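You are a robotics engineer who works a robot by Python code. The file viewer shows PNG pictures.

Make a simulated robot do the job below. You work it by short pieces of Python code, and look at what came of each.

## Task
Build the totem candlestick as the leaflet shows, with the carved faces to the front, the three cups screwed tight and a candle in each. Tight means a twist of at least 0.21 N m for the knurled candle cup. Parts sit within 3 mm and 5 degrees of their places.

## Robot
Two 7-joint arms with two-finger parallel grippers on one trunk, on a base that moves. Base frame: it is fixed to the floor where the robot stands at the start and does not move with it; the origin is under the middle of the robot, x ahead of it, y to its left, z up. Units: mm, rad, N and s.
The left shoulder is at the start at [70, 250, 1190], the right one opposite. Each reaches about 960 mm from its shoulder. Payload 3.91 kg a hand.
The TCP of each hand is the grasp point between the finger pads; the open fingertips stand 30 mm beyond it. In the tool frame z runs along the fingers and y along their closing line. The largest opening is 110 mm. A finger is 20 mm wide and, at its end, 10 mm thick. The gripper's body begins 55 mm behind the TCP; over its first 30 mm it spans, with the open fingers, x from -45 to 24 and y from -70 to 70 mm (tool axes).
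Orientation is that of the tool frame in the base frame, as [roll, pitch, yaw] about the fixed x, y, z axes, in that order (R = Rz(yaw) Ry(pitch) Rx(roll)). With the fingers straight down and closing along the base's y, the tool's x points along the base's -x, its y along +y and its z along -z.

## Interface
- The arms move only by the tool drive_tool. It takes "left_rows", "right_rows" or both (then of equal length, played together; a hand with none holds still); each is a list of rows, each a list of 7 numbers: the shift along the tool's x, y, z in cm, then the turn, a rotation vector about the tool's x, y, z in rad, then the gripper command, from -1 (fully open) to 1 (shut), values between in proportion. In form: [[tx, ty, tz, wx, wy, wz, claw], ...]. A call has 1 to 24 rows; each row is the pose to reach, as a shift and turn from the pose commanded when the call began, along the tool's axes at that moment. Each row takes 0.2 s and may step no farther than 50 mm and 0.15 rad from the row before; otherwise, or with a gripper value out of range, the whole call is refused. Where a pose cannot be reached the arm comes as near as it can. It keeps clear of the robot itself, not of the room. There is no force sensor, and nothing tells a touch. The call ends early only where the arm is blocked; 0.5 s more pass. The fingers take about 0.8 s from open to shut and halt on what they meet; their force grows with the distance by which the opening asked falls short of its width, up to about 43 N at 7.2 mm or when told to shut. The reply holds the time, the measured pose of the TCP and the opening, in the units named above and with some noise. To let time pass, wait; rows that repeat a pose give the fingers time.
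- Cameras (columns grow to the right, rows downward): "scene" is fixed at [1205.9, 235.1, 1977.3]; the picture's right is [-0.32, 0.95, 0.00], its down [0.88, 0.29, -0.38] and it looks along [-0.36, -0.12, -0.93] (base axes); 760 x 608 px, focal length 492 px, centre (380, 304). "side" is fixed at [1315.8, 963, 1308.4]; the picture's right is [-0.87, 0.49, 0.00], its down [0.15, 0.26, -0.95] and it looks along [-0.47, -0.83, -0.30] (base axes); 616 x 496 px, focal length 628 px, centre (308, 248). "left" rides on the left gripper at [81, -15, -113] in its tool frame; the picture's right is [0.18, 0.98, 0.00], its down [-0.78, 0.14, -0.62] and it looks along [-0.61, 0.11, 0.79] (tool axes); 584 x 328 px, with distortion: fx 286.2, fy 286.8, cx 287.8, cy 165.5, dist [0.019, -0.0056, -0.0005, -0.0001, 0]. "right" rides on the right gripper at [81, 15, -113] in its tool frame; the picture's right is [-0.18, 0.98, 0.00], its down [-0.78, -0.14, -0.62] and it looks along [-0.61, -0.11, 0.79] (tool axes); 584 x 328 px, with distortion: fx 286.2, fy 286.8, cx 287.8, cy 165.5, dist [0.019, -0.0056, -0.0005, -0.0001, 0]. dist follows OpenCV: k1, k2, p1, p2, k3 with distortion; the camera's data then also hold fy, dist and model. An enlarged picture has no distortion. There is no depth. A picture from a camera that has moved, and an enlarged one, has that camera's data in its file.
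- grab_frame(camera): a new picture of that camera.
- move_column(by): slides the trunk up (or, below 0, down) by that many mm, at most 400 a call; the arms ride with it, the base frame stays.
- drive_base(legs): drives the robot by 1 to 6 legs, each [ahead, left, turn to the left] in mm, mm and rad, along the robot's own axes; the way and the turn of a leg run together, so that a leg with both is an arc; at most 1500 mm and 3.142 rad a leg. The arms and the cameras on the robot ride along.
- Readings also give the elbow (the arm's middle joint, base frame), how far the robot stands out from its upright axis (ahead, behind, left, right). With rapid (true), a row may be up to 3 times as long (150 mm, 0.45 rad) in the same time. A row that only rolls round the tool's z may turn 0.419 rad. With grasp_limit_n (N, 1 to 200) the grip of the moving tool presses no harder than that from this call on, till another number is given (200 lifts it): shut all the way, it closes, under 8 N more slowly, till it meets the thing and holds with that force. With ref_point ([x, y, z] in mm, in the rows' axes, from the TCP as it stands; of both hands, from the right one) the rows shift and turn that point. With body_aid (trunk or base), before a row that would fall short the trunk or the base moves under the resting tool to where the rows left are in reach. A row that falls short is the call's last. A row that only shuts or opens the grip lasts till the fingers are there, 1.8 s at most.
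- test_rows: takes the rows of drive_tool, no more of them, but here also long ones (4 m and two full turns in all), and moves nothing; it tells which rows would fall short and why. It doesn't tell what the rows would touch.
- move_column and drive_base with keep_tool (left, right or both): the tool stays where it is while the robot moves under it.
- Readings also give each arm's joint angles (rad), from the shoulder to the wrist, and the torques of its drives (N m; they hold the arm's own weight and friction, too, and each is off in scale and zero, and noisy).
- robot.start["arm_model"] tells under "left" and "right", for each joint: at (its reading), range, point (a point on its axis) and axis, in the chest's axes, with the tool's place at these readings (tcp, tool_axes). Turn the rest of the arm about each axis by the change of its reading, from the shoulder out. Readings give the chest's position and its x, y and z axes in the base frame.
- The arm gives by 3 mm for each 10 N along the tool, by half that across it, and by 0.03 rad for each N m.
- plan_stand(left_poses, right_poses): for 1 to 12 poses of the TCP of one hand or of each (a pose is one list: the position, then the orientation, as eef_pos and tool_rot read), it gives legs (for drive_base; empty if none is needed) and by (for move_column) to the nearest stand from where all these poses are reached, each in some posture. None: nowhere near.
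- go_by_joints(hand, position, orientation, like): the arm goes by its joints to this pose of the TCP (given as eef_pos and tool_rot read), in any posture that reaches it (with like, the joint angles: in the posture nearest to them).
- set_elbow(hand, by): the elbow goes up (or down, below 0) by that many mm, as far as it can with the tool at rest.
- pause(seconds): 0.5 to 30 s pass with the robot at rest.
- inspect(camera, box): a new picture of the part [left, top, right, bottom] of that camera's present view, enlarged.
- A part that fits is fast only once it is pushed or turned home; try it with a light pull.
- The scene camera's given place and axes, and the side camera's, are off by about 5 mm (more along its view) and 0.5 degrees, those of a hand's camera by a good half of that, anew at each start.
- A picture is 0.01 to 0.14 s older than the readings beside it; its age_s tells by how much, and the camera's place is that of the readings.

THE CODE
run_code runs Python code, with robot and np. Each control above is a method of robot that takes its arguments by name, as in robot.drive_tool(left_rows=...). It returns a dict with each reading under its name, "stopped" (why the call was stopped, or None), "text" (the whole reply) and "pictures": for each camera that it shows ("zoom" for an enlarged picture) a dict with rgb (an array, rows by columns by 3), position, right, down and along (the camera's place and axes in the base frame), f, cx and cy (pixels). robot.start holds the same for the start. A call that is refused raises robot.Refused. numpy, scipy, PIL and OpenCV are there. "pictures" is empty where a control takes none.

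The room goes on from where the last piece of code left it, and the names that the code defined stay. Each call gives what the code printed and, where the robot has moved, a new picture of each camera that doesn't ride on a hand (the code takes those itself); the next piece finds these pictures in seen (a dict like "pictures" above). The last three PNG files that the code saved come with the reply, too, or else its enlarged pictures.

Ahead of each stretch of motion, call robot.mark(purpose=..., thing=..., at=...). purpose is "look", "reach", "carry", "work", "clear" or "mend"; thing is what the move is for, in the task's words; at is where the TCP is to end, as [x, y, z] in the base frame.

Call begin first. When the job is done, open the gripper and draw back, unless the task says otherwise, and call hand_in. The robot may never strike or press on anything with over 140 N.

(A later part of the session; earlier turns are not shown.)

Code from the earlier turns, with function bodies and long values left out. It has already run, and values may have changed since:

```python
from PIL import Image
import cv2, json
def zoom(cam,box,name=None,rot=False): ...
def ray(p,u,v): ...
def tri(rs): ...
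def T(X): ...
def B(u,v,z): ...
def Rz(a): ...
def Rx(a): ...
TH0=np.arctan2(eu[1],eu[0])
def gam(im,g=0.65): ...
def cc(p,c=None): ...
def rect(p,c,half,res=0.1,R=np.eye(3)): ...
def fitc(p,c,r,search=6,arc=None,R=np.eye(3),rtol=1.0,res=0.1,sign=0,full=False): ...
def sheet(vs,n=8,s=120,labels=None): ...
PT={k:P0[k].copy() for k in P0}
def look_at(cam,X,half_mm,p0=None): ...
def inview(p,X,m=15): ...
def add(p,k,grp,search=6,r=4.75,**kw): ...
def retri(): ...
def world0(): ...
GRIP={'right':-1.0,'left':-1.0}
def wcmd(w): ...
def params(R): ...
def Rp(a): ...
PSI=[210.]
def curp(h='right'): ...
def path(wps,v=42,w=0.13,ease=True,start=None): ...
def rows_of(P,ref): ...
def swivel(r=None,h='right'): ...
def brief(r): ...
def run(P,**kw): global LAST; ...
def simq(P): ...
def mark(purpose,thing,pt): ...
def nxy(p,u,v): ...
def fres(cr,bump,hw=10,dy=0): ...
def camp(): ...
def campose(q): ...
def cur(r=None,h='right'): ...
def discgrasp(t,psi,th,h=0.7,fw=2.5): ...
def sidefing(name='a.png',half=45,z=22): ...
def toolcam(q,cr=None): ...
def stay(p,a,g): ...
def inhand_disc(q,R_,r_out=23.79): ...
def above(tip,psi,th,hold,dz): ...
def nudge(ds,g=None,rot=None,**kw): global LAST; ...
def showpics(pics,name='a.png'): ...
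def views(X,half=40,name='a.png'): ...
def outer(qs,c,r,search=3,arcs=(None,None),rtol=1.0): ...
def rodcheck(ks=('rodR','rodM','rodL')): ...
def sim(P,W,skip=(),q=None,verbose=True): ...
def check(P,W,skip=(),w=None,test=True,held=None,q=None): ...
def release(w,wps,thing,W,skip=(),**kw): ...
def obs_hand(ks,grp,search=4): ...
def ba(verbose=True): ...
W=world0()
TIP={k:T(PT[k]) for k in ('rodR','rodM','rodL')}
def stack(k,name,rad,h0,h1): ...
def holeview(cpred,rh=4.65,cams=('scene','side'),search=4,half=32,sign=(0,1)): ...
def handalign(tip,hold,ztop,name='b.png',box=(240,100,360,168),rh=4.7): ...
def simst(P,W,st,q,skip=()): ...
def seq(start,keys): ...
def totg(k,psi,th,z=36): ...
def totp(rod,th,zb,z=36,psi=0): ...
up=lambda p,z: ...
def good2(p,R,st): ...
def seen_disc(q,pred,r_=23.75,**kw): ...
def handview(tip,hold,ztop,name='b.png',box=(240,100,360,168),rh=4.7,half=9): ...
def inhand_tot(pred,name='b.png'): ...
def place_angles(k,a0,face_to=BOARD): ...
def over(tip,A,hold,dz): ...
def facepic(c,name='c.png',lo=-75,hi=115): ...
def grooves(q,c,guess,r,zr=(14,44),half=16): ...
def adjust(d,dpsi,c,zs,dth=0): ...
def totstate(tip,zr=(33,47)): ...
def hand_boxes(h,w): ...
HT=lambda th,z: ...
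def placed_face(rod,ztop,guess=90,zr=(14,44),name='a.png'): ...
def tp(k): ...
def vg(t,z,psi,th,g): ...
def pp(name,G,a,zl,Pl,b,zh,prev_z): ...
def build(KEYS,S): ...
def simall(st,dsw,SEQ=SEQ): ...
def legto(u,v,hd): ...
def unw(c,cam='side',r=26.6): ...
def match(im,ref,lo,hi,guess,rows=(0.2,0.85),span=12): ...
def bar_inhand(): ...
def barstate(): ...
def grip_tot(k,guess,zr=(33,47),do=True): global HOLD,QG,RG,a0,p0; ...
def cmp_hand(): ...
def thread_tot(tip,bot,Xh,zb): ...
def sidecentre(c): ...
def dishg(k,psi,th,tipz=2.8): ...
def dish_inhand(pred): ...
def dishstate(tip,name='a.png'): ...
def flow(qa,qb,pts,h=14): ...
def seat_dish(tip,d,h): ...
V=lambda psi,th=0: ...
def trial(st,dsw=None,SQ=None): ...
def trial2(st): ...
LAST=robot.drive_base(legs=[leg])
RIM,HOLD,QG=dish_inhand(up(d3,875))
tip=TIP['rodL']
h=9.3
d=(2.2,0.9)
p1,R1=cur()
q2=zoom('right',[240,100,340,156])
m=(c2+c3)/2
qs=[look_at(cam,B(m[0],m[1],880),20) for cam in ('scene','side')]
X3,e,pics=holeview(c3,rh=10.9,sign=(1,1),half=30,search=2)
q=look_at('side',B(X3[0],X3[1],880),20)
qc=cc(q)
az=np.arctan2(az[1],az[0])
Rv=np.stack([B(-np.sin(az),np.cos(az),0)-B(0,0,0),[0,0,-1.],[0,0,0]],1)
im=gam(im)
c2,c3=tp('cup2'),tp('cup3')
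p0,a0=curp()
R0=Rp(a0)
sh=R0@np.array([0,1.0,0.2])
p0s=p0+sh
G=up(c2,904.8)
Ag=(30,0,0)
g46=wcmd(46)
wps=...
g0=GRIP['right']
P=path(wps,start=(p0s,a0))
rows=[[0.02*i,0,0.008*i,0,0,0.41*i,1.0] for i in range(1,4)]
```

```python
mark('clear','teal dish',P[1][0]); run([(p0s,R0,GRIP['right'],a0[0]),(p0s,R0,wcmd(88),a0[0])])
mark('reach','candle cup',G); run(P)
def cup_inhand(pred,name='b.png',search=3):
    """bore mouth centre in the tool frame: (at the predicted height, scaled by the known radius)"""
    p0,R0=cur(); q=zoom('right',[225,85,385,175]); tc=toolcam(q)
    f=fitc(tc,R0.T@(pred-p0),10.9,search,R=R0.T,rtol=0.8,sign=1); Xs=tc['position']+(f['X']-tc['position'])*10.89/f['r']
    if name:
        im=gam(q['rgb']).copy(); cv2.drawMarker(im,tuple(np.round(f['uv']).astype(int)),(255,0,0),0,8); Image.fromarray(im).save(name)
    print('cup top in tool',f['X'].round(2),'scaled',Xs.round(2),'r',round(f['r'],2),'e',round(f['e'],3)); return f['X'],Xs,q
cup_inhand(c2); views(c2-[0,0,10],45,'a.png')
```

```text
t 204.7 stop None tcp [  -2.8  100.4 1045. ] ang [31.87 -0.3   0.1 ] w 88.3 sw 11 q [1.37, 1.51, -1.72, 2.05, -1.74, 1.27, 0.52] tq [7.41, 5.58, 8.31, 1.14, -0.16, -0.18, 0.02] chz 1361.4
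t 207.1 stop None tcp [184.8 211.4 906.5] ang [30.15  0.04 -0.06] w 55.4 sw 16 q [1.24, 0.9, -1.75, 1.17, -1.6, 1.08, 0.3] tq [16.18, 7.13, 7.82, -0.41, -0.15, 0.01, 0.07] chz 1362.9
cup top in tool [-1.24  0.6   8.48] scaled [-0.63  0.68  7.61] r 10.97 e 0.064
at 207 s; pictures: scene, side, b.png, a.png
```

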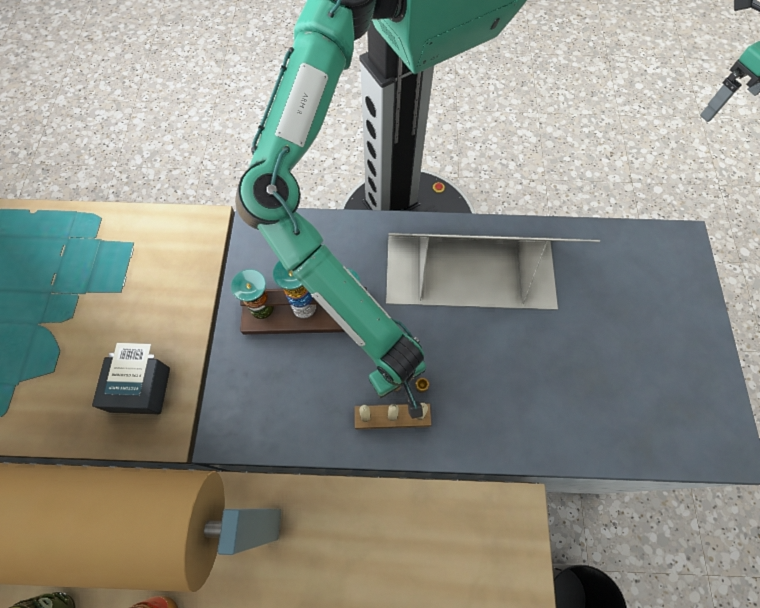

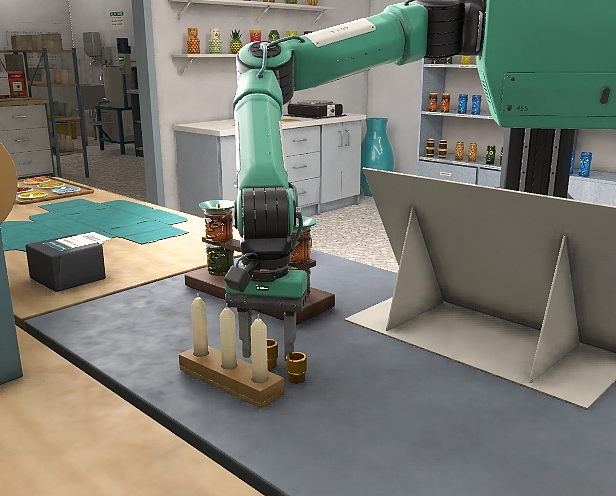

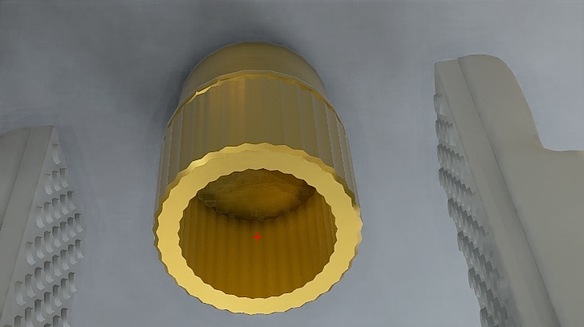

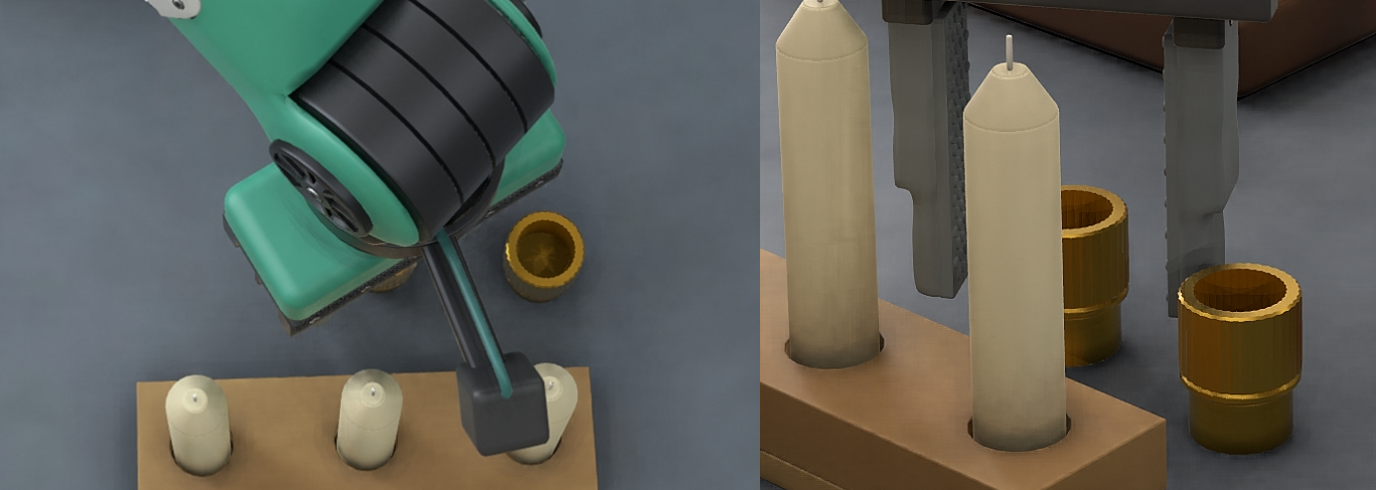

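```python
q=look_at('scene',B(*c3),20); print('cup3 now',T(fitc(cc(q),B(*c3),10.9,2,rtol=0.6,sign=1)['X'])-c3)
p0,R0=cur(); d=R0@np.array([-1.6,0.4,1.3])
nudge([d,d],g=[wcmd(38),1.0],grasp_limit_n=25)
h1,h2,QG=cup_inhand(c2); HOLD=(h1+h2)/2; p0,a0=curp(); RG=Rp(a0); views(c2-[0,0,10],45,'a.png')
W.pop('cup2',None); tip=TIP['rodL']
A=(38,a0[1],a0[2]); H=over(tip,A,HOLD,37+4.5)
P=path([(p0+[-2,-1,28],a0,None),(np.array([135,182,1030]),(33,a0[1],a0[2]),None),(np.array([55,135,H[2]+10]),A,None),(H+[12,7,4],A,None),(H,A,None)],v=40)
check(P,W,held=(HOLD,14.5,-37,0),w=28,test=False)
```

```text
cup3 now [-0.0049693  -0.01650717  0.        ]
t 208.6 stop None tcp [184.3 210.1 904.4] ang [3.021e+01 3.000e-02 1.000e-02] w 28.3 sw 17 q [1.24, 0.9, -1.75, 1.18, -1.6, 1.08, 0.3] tq [16.33, 7.18, 7.46, 0.02, -0.19, -0.19, 0.09] chz 1362.9
cup top in tool [1.5  0.31 6.36] scaled [1.53 0.32 6.32] r 10.89 e 0.066
10 rows; hand clearance 17.7 dishL at row 9; [21, 41, 63, 85, 94, 67, 42, 26, 21, 17]
held clearance (np.float64(4.390704732818449), 'dishL') [32, 41, 67, 87, 92, 64, 34, 13, 8, 4]
arm clearance (np.float64(85.0), 'dishM', 0) joint margin (np.float64(0.44), 4, 9) max step 0.11 err 0.0000 min q6 1.10 end q [1.48, 1.53, -1.75, 2.07, -1.71, 1.33, 0.41] elbow [-192. -208. 1357.]
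at 209 s; pictures: scene, side, b.png, a.png
```

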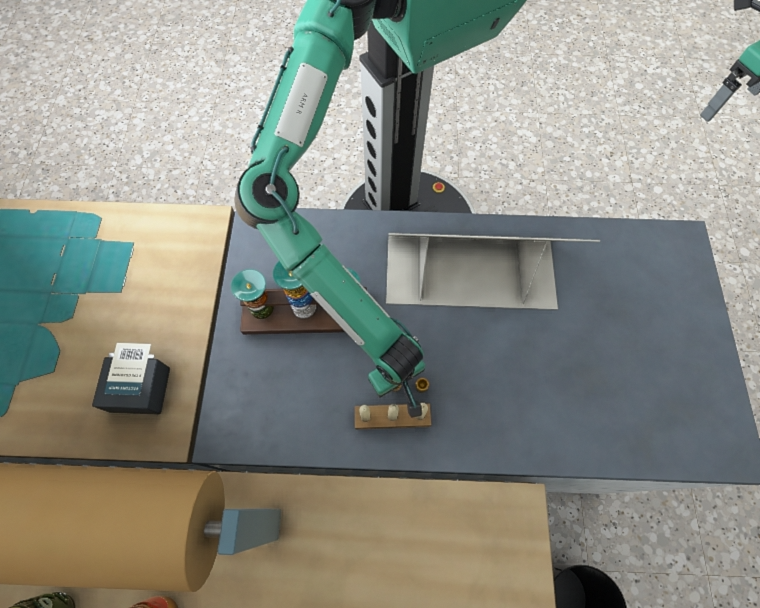

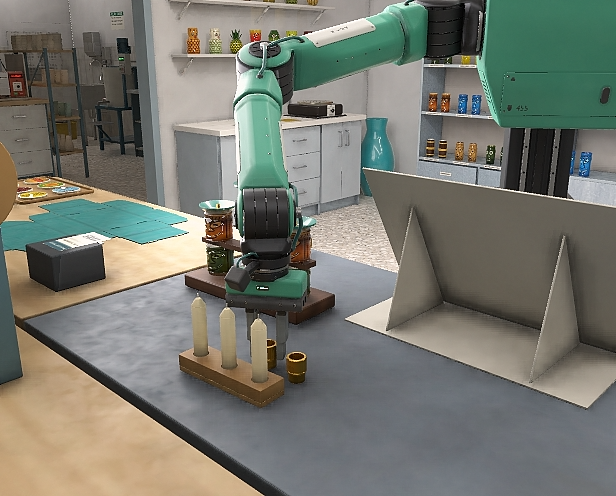

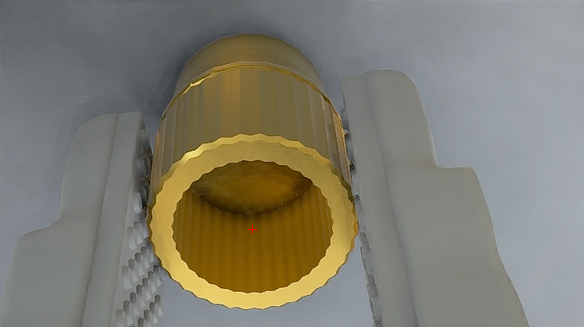

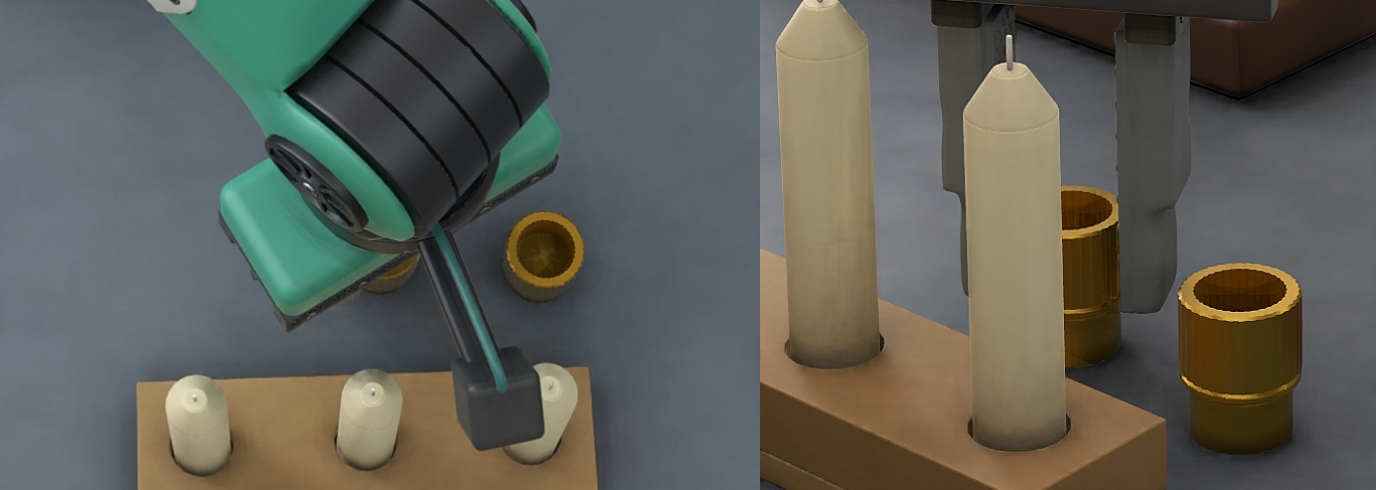

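```python
mark('carry','candle cup',H-[0,0,5]); run(P)
def cupside(pred,name=None,ztop_fit=True):
    """cup in the side picture: returns lateral offsets of knurl and foot from pred, picture"""
    q=look_at('side',B(*(pred-[0,0,18])),25); qc=cc(q); cp=T(qc['position']); az=np.arctan2(cp[1]-pred[1],cp[0]-pred[0])
    Rv=np.stack([B(-np.sin(az),np.cos(az),0)-B(0,0,0),[0,0,-1.],[0,0,0]],1)
    im,g=rect(qc,B(*(pred-[0,0,25])),35,0.1,Rv); return gam(im),az
def cupstate(tip,name='a.png'):
    p0,R0=cur(); pred=p0+R0@HOLD; h1,h2,q=cup_inhand(pred)
    qs=look_at('scene',B(*pred),25); cp=T(cc(qs)['position']); az=np.arctan2(cp[1]-pred[1],cp[0]-pred[0])+TH0
    fs=fitc(cc(qs),B(*pred),10.9,3.5,rtol=0.5,sign=1,arc=lambda a:np.cos(a-az)>-0.25)
    qd=look_at('side',B(*pred),25); fd=fitc(cc(qd),B(*pred),10.9,7,rtol=1.5,sign=1)
    X,e=tri([ray(cc(qs),*fs['uv']),ray(cc(qd),*fd['uv'])]); X=T(X)
    print('top-tip tri',(X-tip).round(2),np.round(e,2),'r',round(fs['r'],2),round(fd['r'],2),'scene at pred z',(T(fs['X'])-tip).round(2),'pred',(pred-tip).round(2))
    showpics([(qs,fs),(qd,fd)],name); return X,pred
X,pred=cupstate(tip)
im,az=cupside(up(tip,X[2])); cv2.line(im,(350,0),(350,700),(255,0,0),1); Image.fromarray(im).save('c.png'); print(np.degrees(az))
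```

```text
t 211.1 stop None tcp [  -4.5   98.4 1076.7] ang [37.63  0.06  0.34] w 28.3 sw 8 q [1.4, 1.54, -1.67, 2.08, -1.71, 1.34, 0.42] tq [7.78, 4.65, 8.76, 0.75, 0.02, 0.03, 0.04] chz 1362.9
cup top in tool [1.51 0.31 6.34] scaled [1.55 0.32 6.28] r 10.9 e 0.066
top-tip tri [-2.26 -0.1  40.34] [0.11 0.11] r 10.86 10.81 scene at pred z [-1.98 -0.15 40.72] pred [-0.55 -0.72 40.72]
41.87001055035891
at 211 s; pictures: scene, side, b.png, a.png, c.png
```

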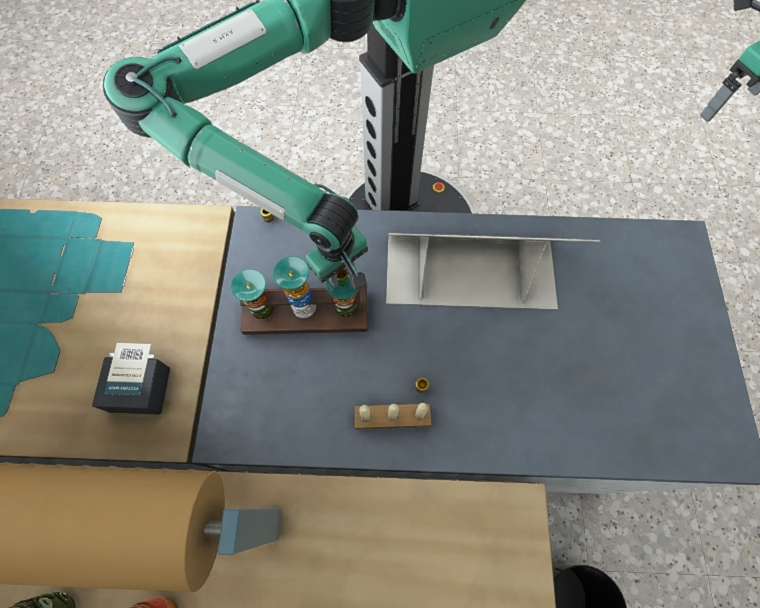

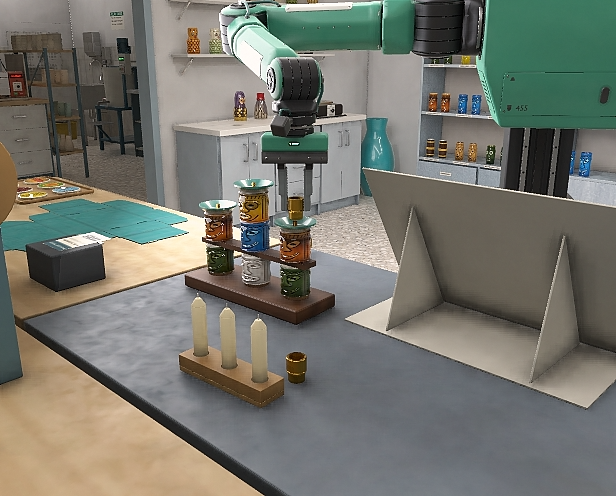

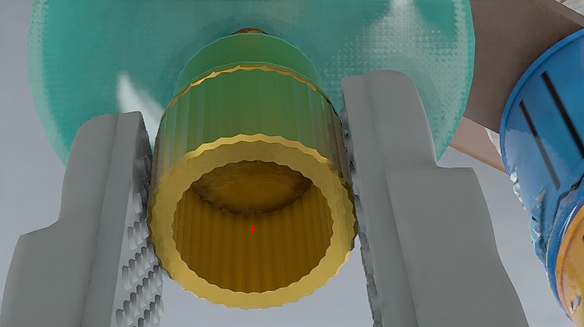

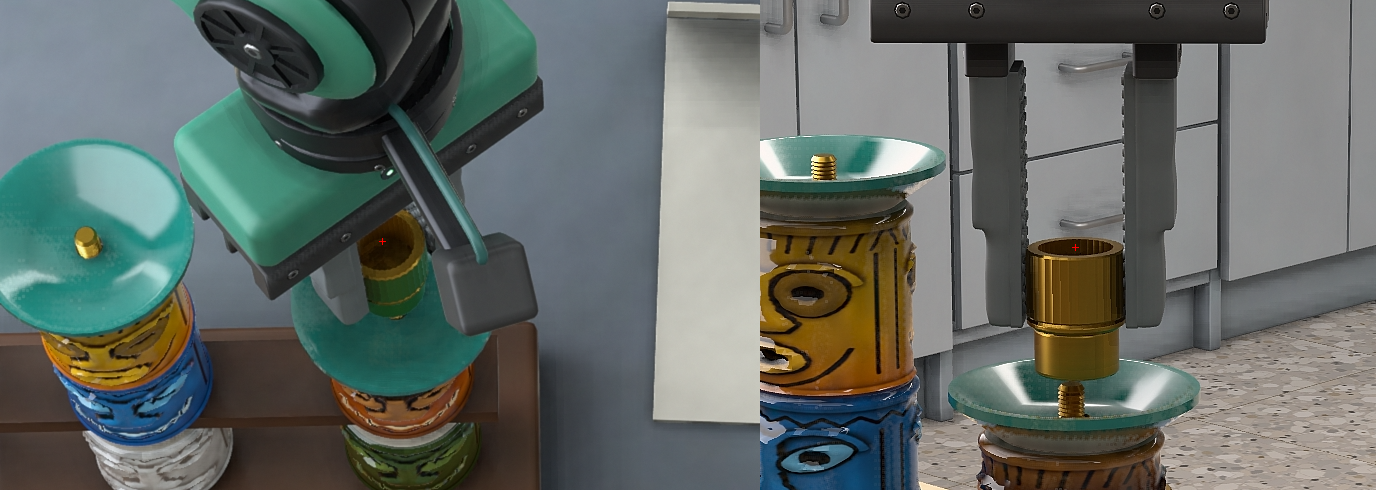

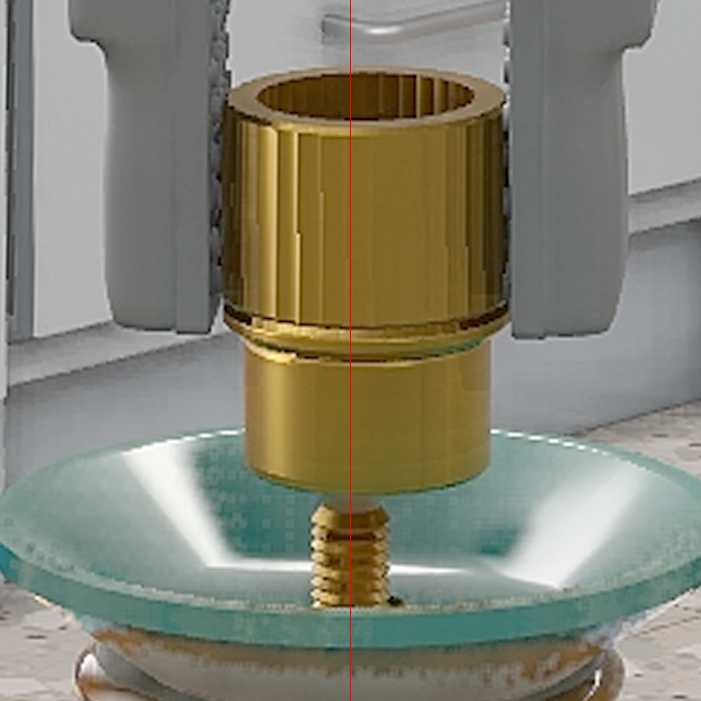

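```python
def roll_rows(ang,shift=(0,0,0),g=None,step=0.41,ecc=None,dz=None):
    """rows for a roll by ang about the tool's z (positive: clockwise from above = tightening); shift in table axes spread over them"""
    p0,R0=cur(); n=int(np.ceil(abs(ang)/step)); rows=[]
    for i in range(1,n+1):
        f=i/n; a=ang*f; s=R0.T@(np.array(shift,float)*f)
        if ecc is not None: s=s+np.array([ecc[0],ecc[1],0])-Rz(a)@np.array([ecc[0],ecc[1],0])
        rows.append([*(s/10),0,0,a,GRIP['right'] if g is None else g])
    return [[float(x) for x in r] for r in rows]
def drive(rows,dpsi=0,**kw):
    global LAST
    r=robot.drive_tool(right_rows=rows,**kw); LAST=r; GRIP['right']=rows[-1][6]; PSI[0]+=dpsi; brief(r)
    if r['stopped']: print(r['text']); raise RuntimeError('stopped')
    return r
X1=X.copy(); pA,RA=cur(); ang=-(LAST['right_joint angles'][6]+2.8); print(ang,LAST['right joints allow a turn about the tool\'s z of'])
rows=roll_rows(ang,(3.2,0.9,0)); print(robot.test_rows(right_rows=rows)['text'])
mark('work','candle cup',up(tip,1072))
try:
    drive(rows,-np.degrees(ang))
except robot.Refused as e: print('refused',e)
```

```text
-3.2169999999999996 [2.443, -3.316]
every row is in reach
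t 213.2 stop None tcp [  -2.   100.5 1076.9] ang [-137.82   -0.29   -0.27] w 28.3 sw 7 q [1.26, 1.54, -1.52, 2.07, -1.71, 1.34, -2.81] tq [7.75, 7.61, 8.8, 0.87, -0.01, 0.06, 0.06] chz 1362.9
at 213 s; pictures: scene, side
```

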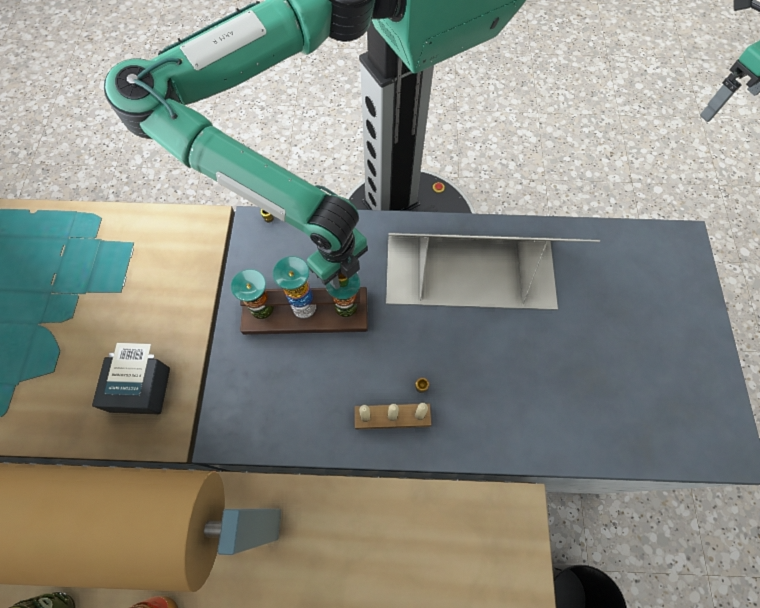

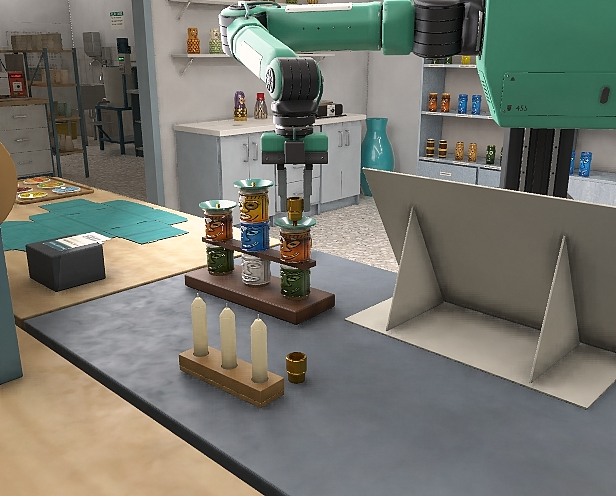

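```python
X,pred=cupstate(tip)
im,az=cupside(up(tip,X[2])); cv2.line(im,(350,0),(350,700),(255,0,0),1); Image.fromarray(im).save('c.png')
pB,RB=cur(); print('tcp moved',(pB-pA).round(2),'cup moved',(X-X1).round(2), 'ecc in tool', (np.linalg.pinv((RB-RA)[:2,:2])@((X-X1)-(pB-pA))[:2]).round(2))
```

```text
cup top in tool [1.51 0.32 6.34] scaled [1.64 0.34 6.14] r 10.91 e 0.063
top-tip tri [ 0.86  1.19 40.15] [0.17 0.17] r 10.39 10.63 scene at pred z [ 1.36  1.13 40.89] pred [-0.75 -0.1  40.89]
tcp moved [2.5  2.07 0.18] cup moved [ 3.12  1.29 -0.19] ecc in tool [ 0.01 -0.5 ]
at 213 s; pictures: b.png, a.png, c.png
```

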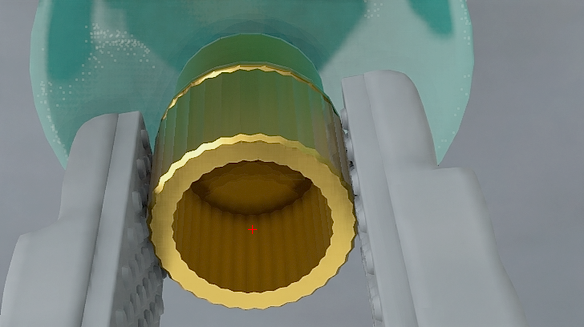

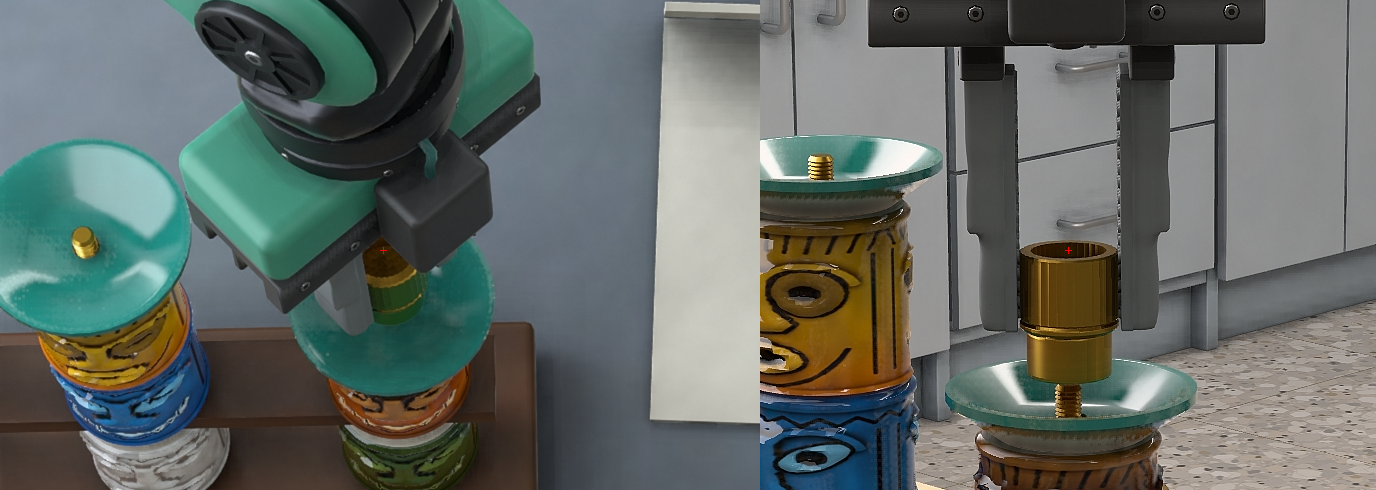

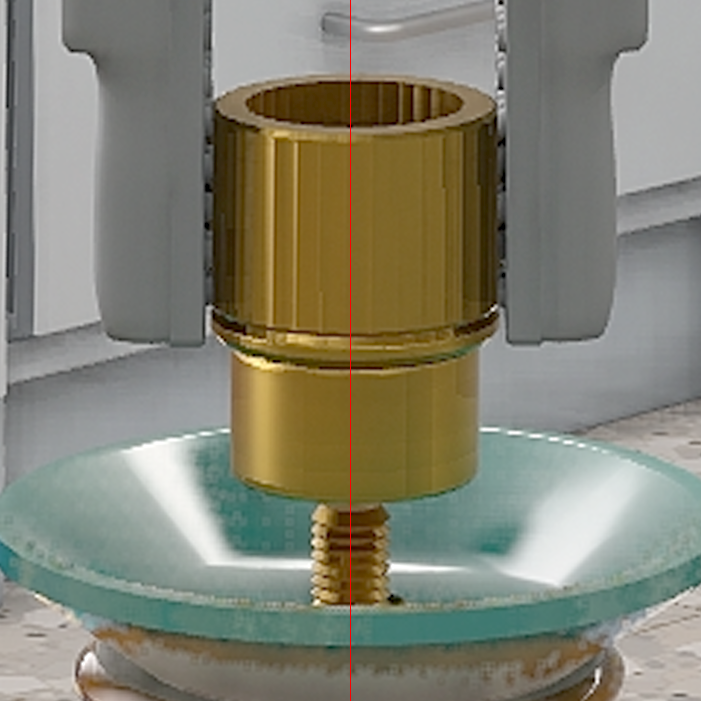

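```python
def tq(n=1):
    return np.array(LAST['right_joint torques'])
nudge([[-0.8,-1.2,-1.3],[-0.8,-1.2,-3.0],[-0.8,-1.2,-4.8]])
X,pred=cupstate(tip)
im,az=cupside(up(tip,1068)); cv2.line(im,(350,0),(350,700),(255,0,0),1); Image.fromarray(im).save('c.png'); rodcheck(('rodR','rodM'))
```

```text
t 214.0 stop None tcp [  -2.1   99.5 1071.8] ang [-137.92   -0.31   -0.28] w 28.3 sw 9 q [1.25, 1.54, -1.52, 2.07, -1.71, 1.33, -2.8] tq [7.4, 7.98, 8.76, 0.72, -0.18, 0.07, 0.1] chz 1362.9
cup top in tool [1.5  0.32 6.34] scaled [1.65 0.35 6.13] r 10.91 e 0.06
top-tip tri [ 0.44  0.14 35.49] [0.17 0.17] r 10.33 10.67 scene at pred z [ 0.7   0.05 35.72] pred [-0.78 -1.09 35.72]
{'rodR': [[0.0, -0.36, 0.88], [0.0, 0.0, 0.79]], 'rodM': [[0.0, -0.34, 0.86], [0.0, 0.0, 0.91]]}
at 214 s; pictures: scene, side, b.png, a.png, c.png
```

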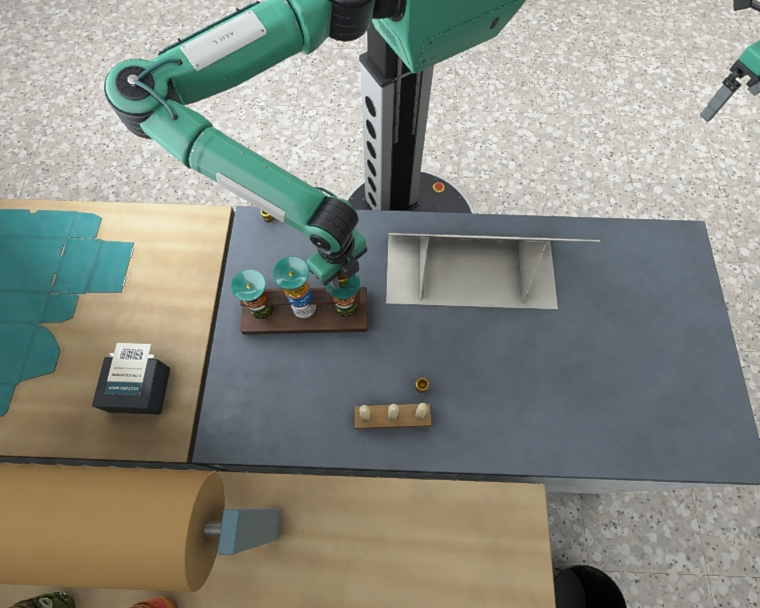

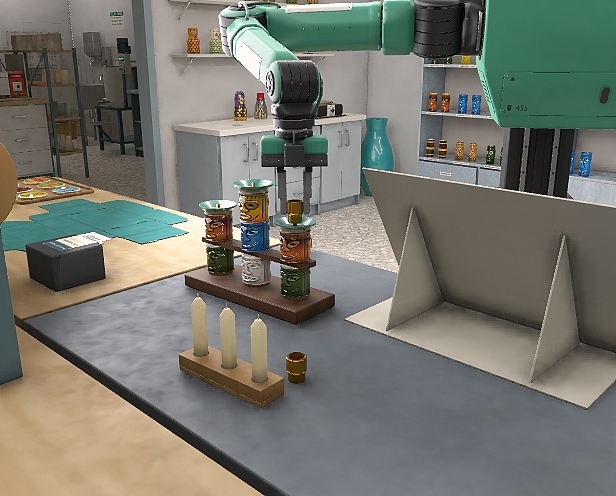

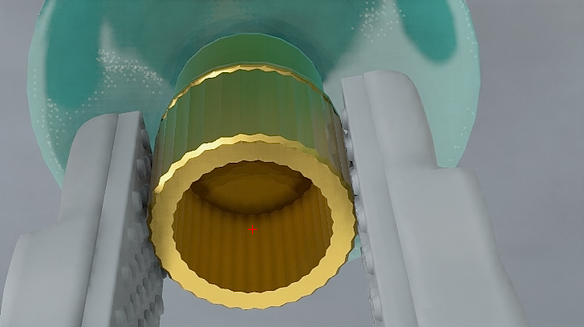

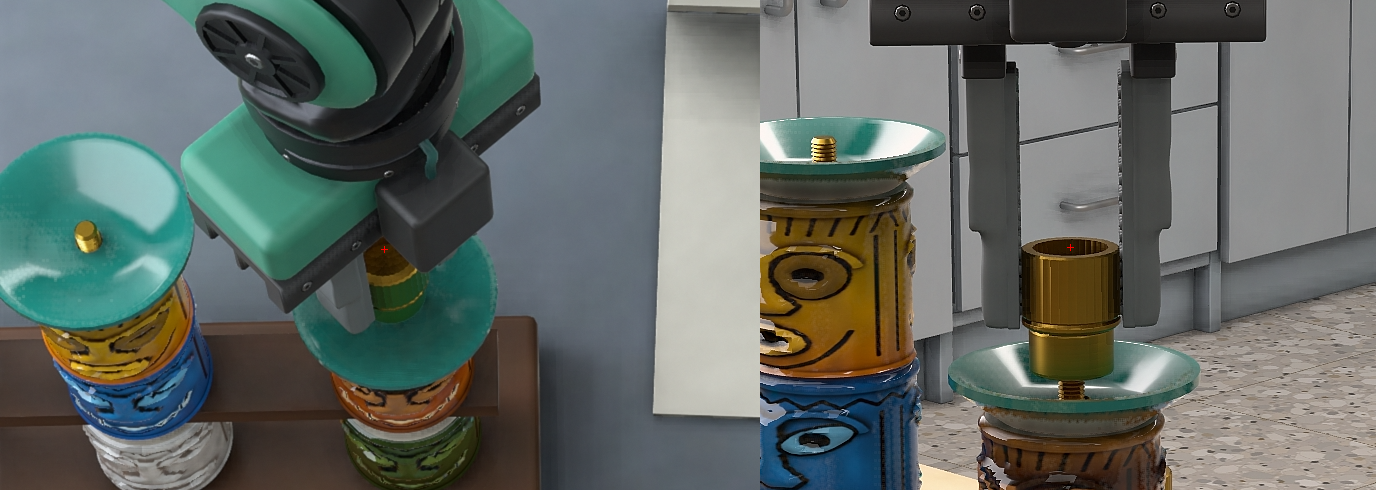

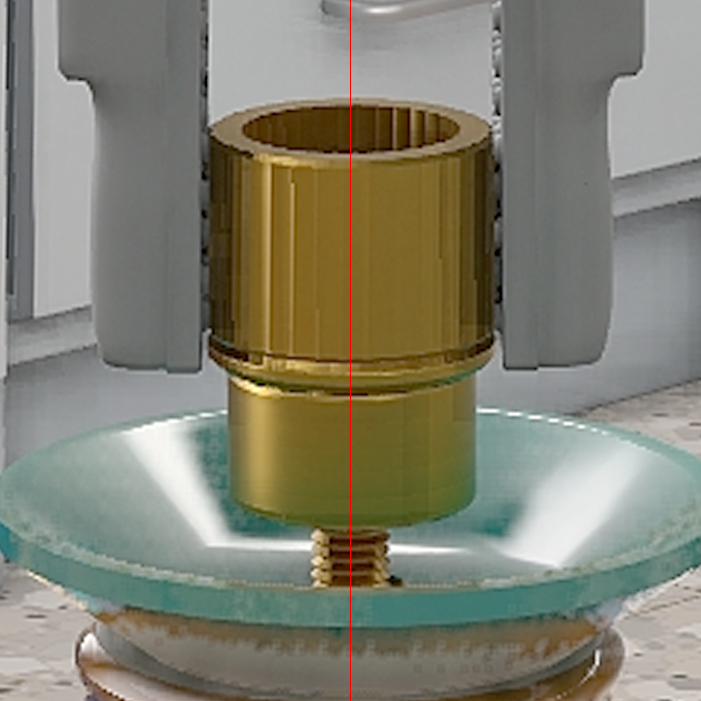

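```python
def cupz(tip,zguess,show=None):
    """top of the cup from the side picture: (lateral offset from the rod, height of the top)"""
    pred=up(tip,zguess); qd=look_at('side',B(*pred),25); qc=cc(qd); fd=fitc(qc,B(*pred),10.9,9,rtol=1.5,sign=1)
    o,d=ray(qc,*fd['uv']); o=T(o); d=T(d+B(0,0,0)); n=np.r_[(o-tip)[:2],0]; n/=np.linalg.norm(n); s=((tip-o)@n)/(d@n); P_=o+s*d
    if show:
        im,az=cupside(up(tip,tip[2]+38.3)); cv2.line(im,(350,0),(350,700),(255,0,0),1); Image.fromarray(im).save(show)
    return round(float((P_-tip)@np.array([-n[1],n[0],0])),2),round(float(P_[2]-37-tip[2]),2)
print(cupz(tip,1065))
nudge([[-0.3,-0.1,-1.3],[-0.3,-0.1,-2.5]])
print('lateral, bottom-tip',cupz(tip,1063,'c.png')); p0,R0=cur(); cup_inhand(p0+R0@HOLD,None)
```

```text
(0.05, -1.56)
t 214.7 stop None tcp [  -2.6   99.4 1069.5] ang [-137.91   -0.29   -0.28] w 28.3 sw 9 q [1.24, 1.54, -1.52, 2.07, -1.72, 1.32, -2.8] tq [7.29, 7.83, 8.68, 1.1, -0.21, -0.07, 0.06] chz 1362.9
lateral, bottom-tip (0.06, -3.65)
cup top in tool [1.51 0.33 6.34] scaled [1.66 0.35 6.12] r 10.91 e 0.058
at 215 s; pictures: scene, side, c.png
```

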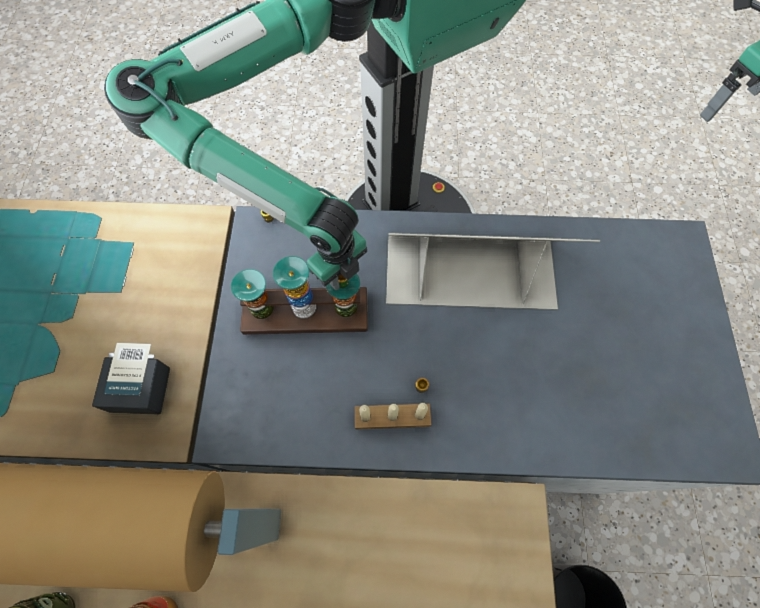

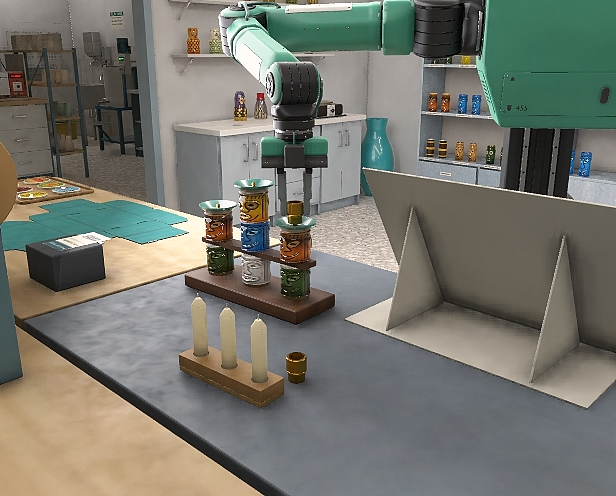

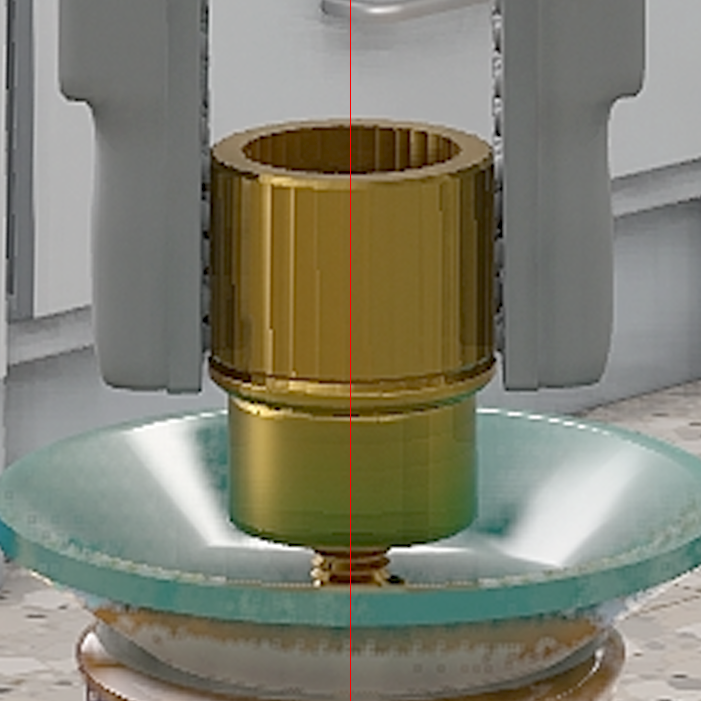

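```python
nudge([[0,0,-1.3],[0,0,-2.5]])
print('lateral, bottom-tip',cupz(tip,1061,'c.png')); p0,R0=cur(); _=cup_inhand(p0+R0@HOLD,None)
```

```text
t 215.4 stop None tcp [  -2.8   99.3 1067.3] ang [-137.98   -0.34   -0.27] w 28.3 sw 9 q [1.24, 1.53, -1.53, 2.07, -1.72, 1.32, -2.8] tq [6.6, 7.29, 7.65, 0.45, -0.02, -0.1, 0.02] chz 1362.0
lateral, bottom-tip (0.36, -5.28)
cup top in tool [1.47 0.36 6.34] scaled [1.4  0.35 6.43] r 10.88 e 0.071
at 215 s; pictures: scene, side, c.png
```

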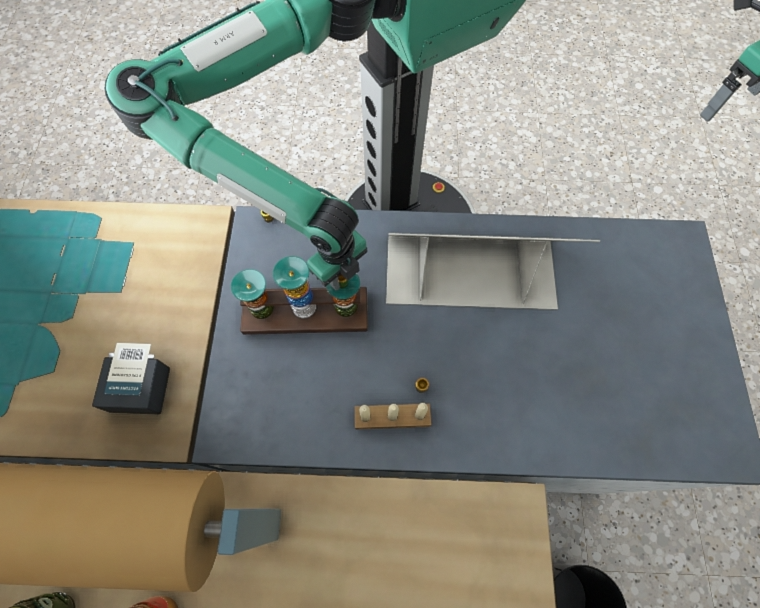

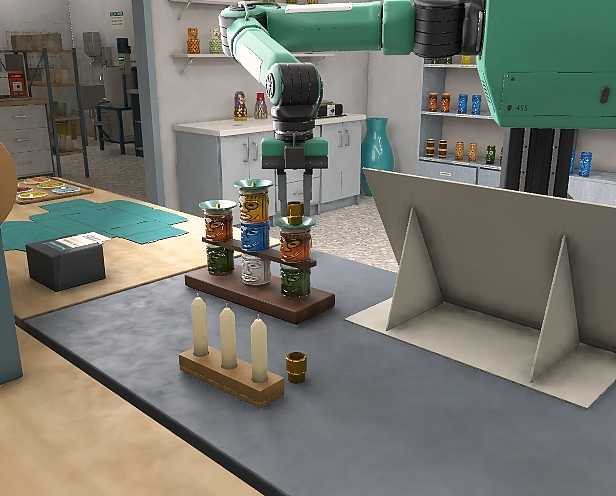

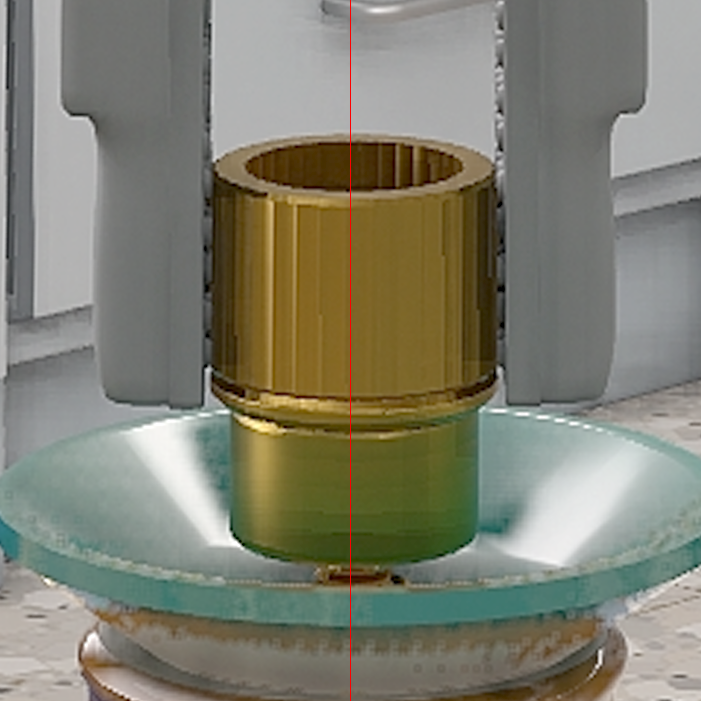

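```python
SL=[look_at(cam,B(tip[0],tip[1],975),70) for cam in ('scene','side')]
ang=2.86-LAST['right_joint angles'][6]
rows=roll_rows(ang,(0,0,-1.1)); print(len(rows),robot.test_rows(right_rows=rows)['text'])
mark('work','candle cup',up(tip,1066)); drive(rows,-np.degrees(ang),grasp_limit_n=15)
print('lateral, bottom-tip',cupz(tip,1060,'c.png')); p0,R0=cur(); _=cup_inhand(p0+R0@HOLD); rodcheck(('rodR','rodM'))
```

```text
14 every row is in reach
t 218.7 stop None tcp [  -3.1   99.1 1066.3] ang [-1.0274e+02  1.0000e-02  1.3000e-01] w 28.4 sw 8 q [1.0, 1.53, -1.28, 2.07, -1.73, 1.33, 2.87] tq [7.11, 12.99, 8.61, 0.55, -0.33, 0.17, 0.09] chz 1361.9
lateral, bottom-tip (0.12, -6.38)
cup top in tool [1.47 0.31 6.34] scaled [1.41 0.3  6.43] r 10.88 e 0.065
{'rodR': [[0.0, -0.36, 0.88], [0.0, 0.0, 0.77]], 'rodM': [[0.0, -0.34, 0.86], [0.31, 0.0, 0.9]]}
at 219 s; pictures: scene, side, c.png, b.png
```

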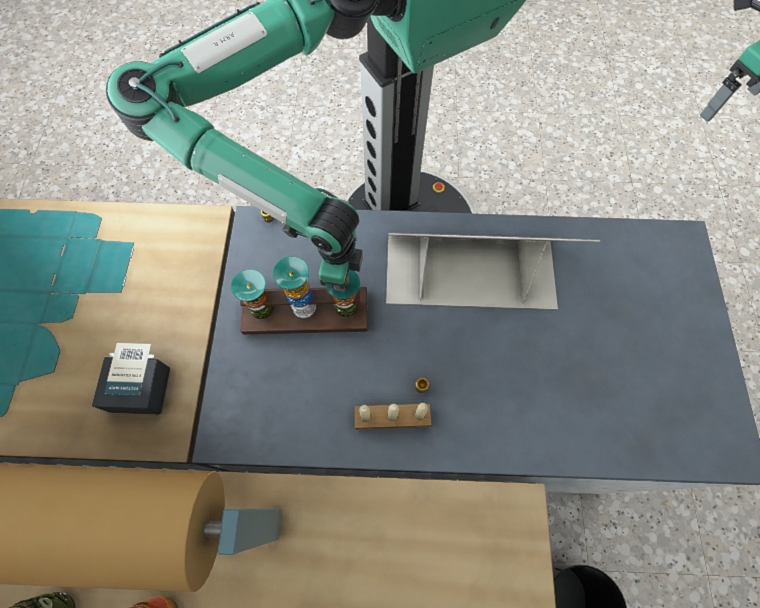

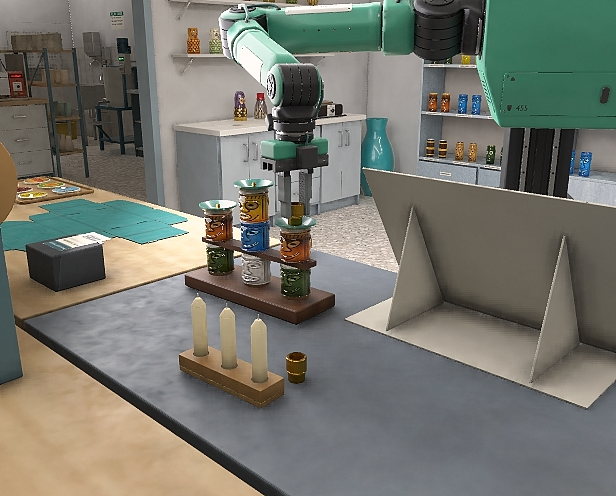

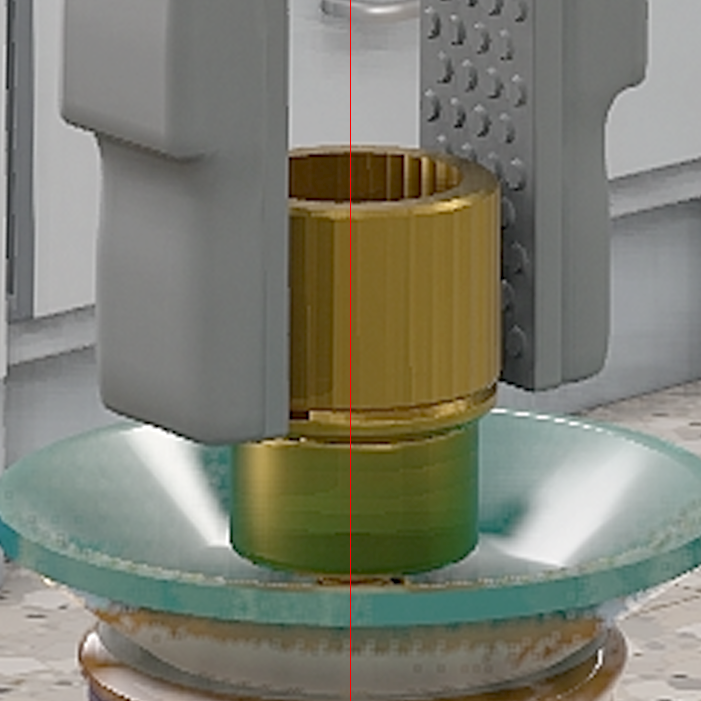

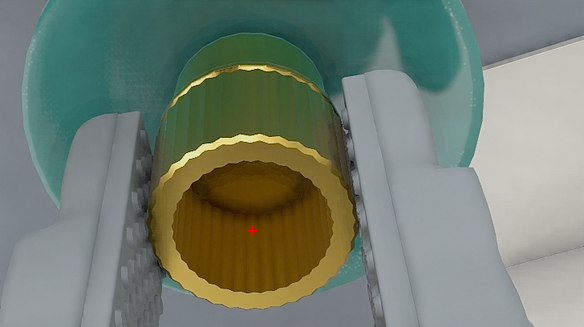

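```python
r=robot.test_rows(right_rows=[[0,0,0,0,0,0,1.0]]); print([k for k in r.keys()])
def rewind(to=-2.86,shift=(0,0,0),close=True,limit=15):
    ang=to-LAST['right_joint angles'][6]; go=wcmd(39)
    rows=[[0,0,0,0,0,0,go]]+roll_rows(ang,shift,g=go)
    if close: rows.append(rows[-1][:6]+[1.0])
    return drive(rows,-np.degrees(ang),grasp_limit_n=limit)
def stroke(to=2.88,ang=None,step=0.41,**kw):
    ang=ang or to-LAST['right_joint angles'][6]
    return drive(roll_rows(ang,(0,0,-1.25*ang/2/np.pi),step=step),-np.degrees(ang),**kw)
rewind(); print('lateral, bottom-tip',cupz(tip,1060)); p0,R0=cur(); _=cup_inhand(up(tip,1060.3),None)
stroke(); print('lateral, bottom-tip',cupz(tip,1059,'c.png')); p0,R0=cur(); _=cup_inhand(up(tip,1059.2)); rodcheck(('rodR','rodM'))
```

```text
['stopped', 'text', 'every row is in reach', 'pictures']
t 223.3 stop None tcp [  -2.7   99.7 1066.3] ang [-1.3396e+02 -2.2000e-01  5.0000e-02] w 28.5 sw 7 q [0.84, 1.53, -1.13, 2.07, -1.74, 1.34, -2.87] tq [7.76, 15.91, 8.79, 1.08, -0.29, 0.07, 0.1] chz 1361.9
lateral, bottom-tip (0.33, -6.4)
cup top in tool [1.2  0.29 5.97] scaled [1.28 0.31 5.85] r 10.9 e 0.067
t 226.7 stop None tcp [  -4.    99.8 1064.6] ang [-103.68    0.      0.15] w 28.5 sw 8 q [0.68, 1.52, -0.96, 2.07, -1.74, 1.34, 2.88] tq [7.43, 17.93, 8.86, 0.37, -0.48, -0.04, 0.08] chz 1361.9
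lateral, bottom-tip (0.55, -7.51)
cup top in tool [1.6  0.33 5.41] scaled [1.3  0.29 5.86] r 10.85 e 0.063
{'rodR': [[0.0, -0.36, 0.88], [0.0, 0.0, 0.78]], 'rodM': [[0.0, -0.34, 0.86], [0.31, 0.0, 0.89]]}
at 227 s; pictures: scene, side, c.png, b.png
```

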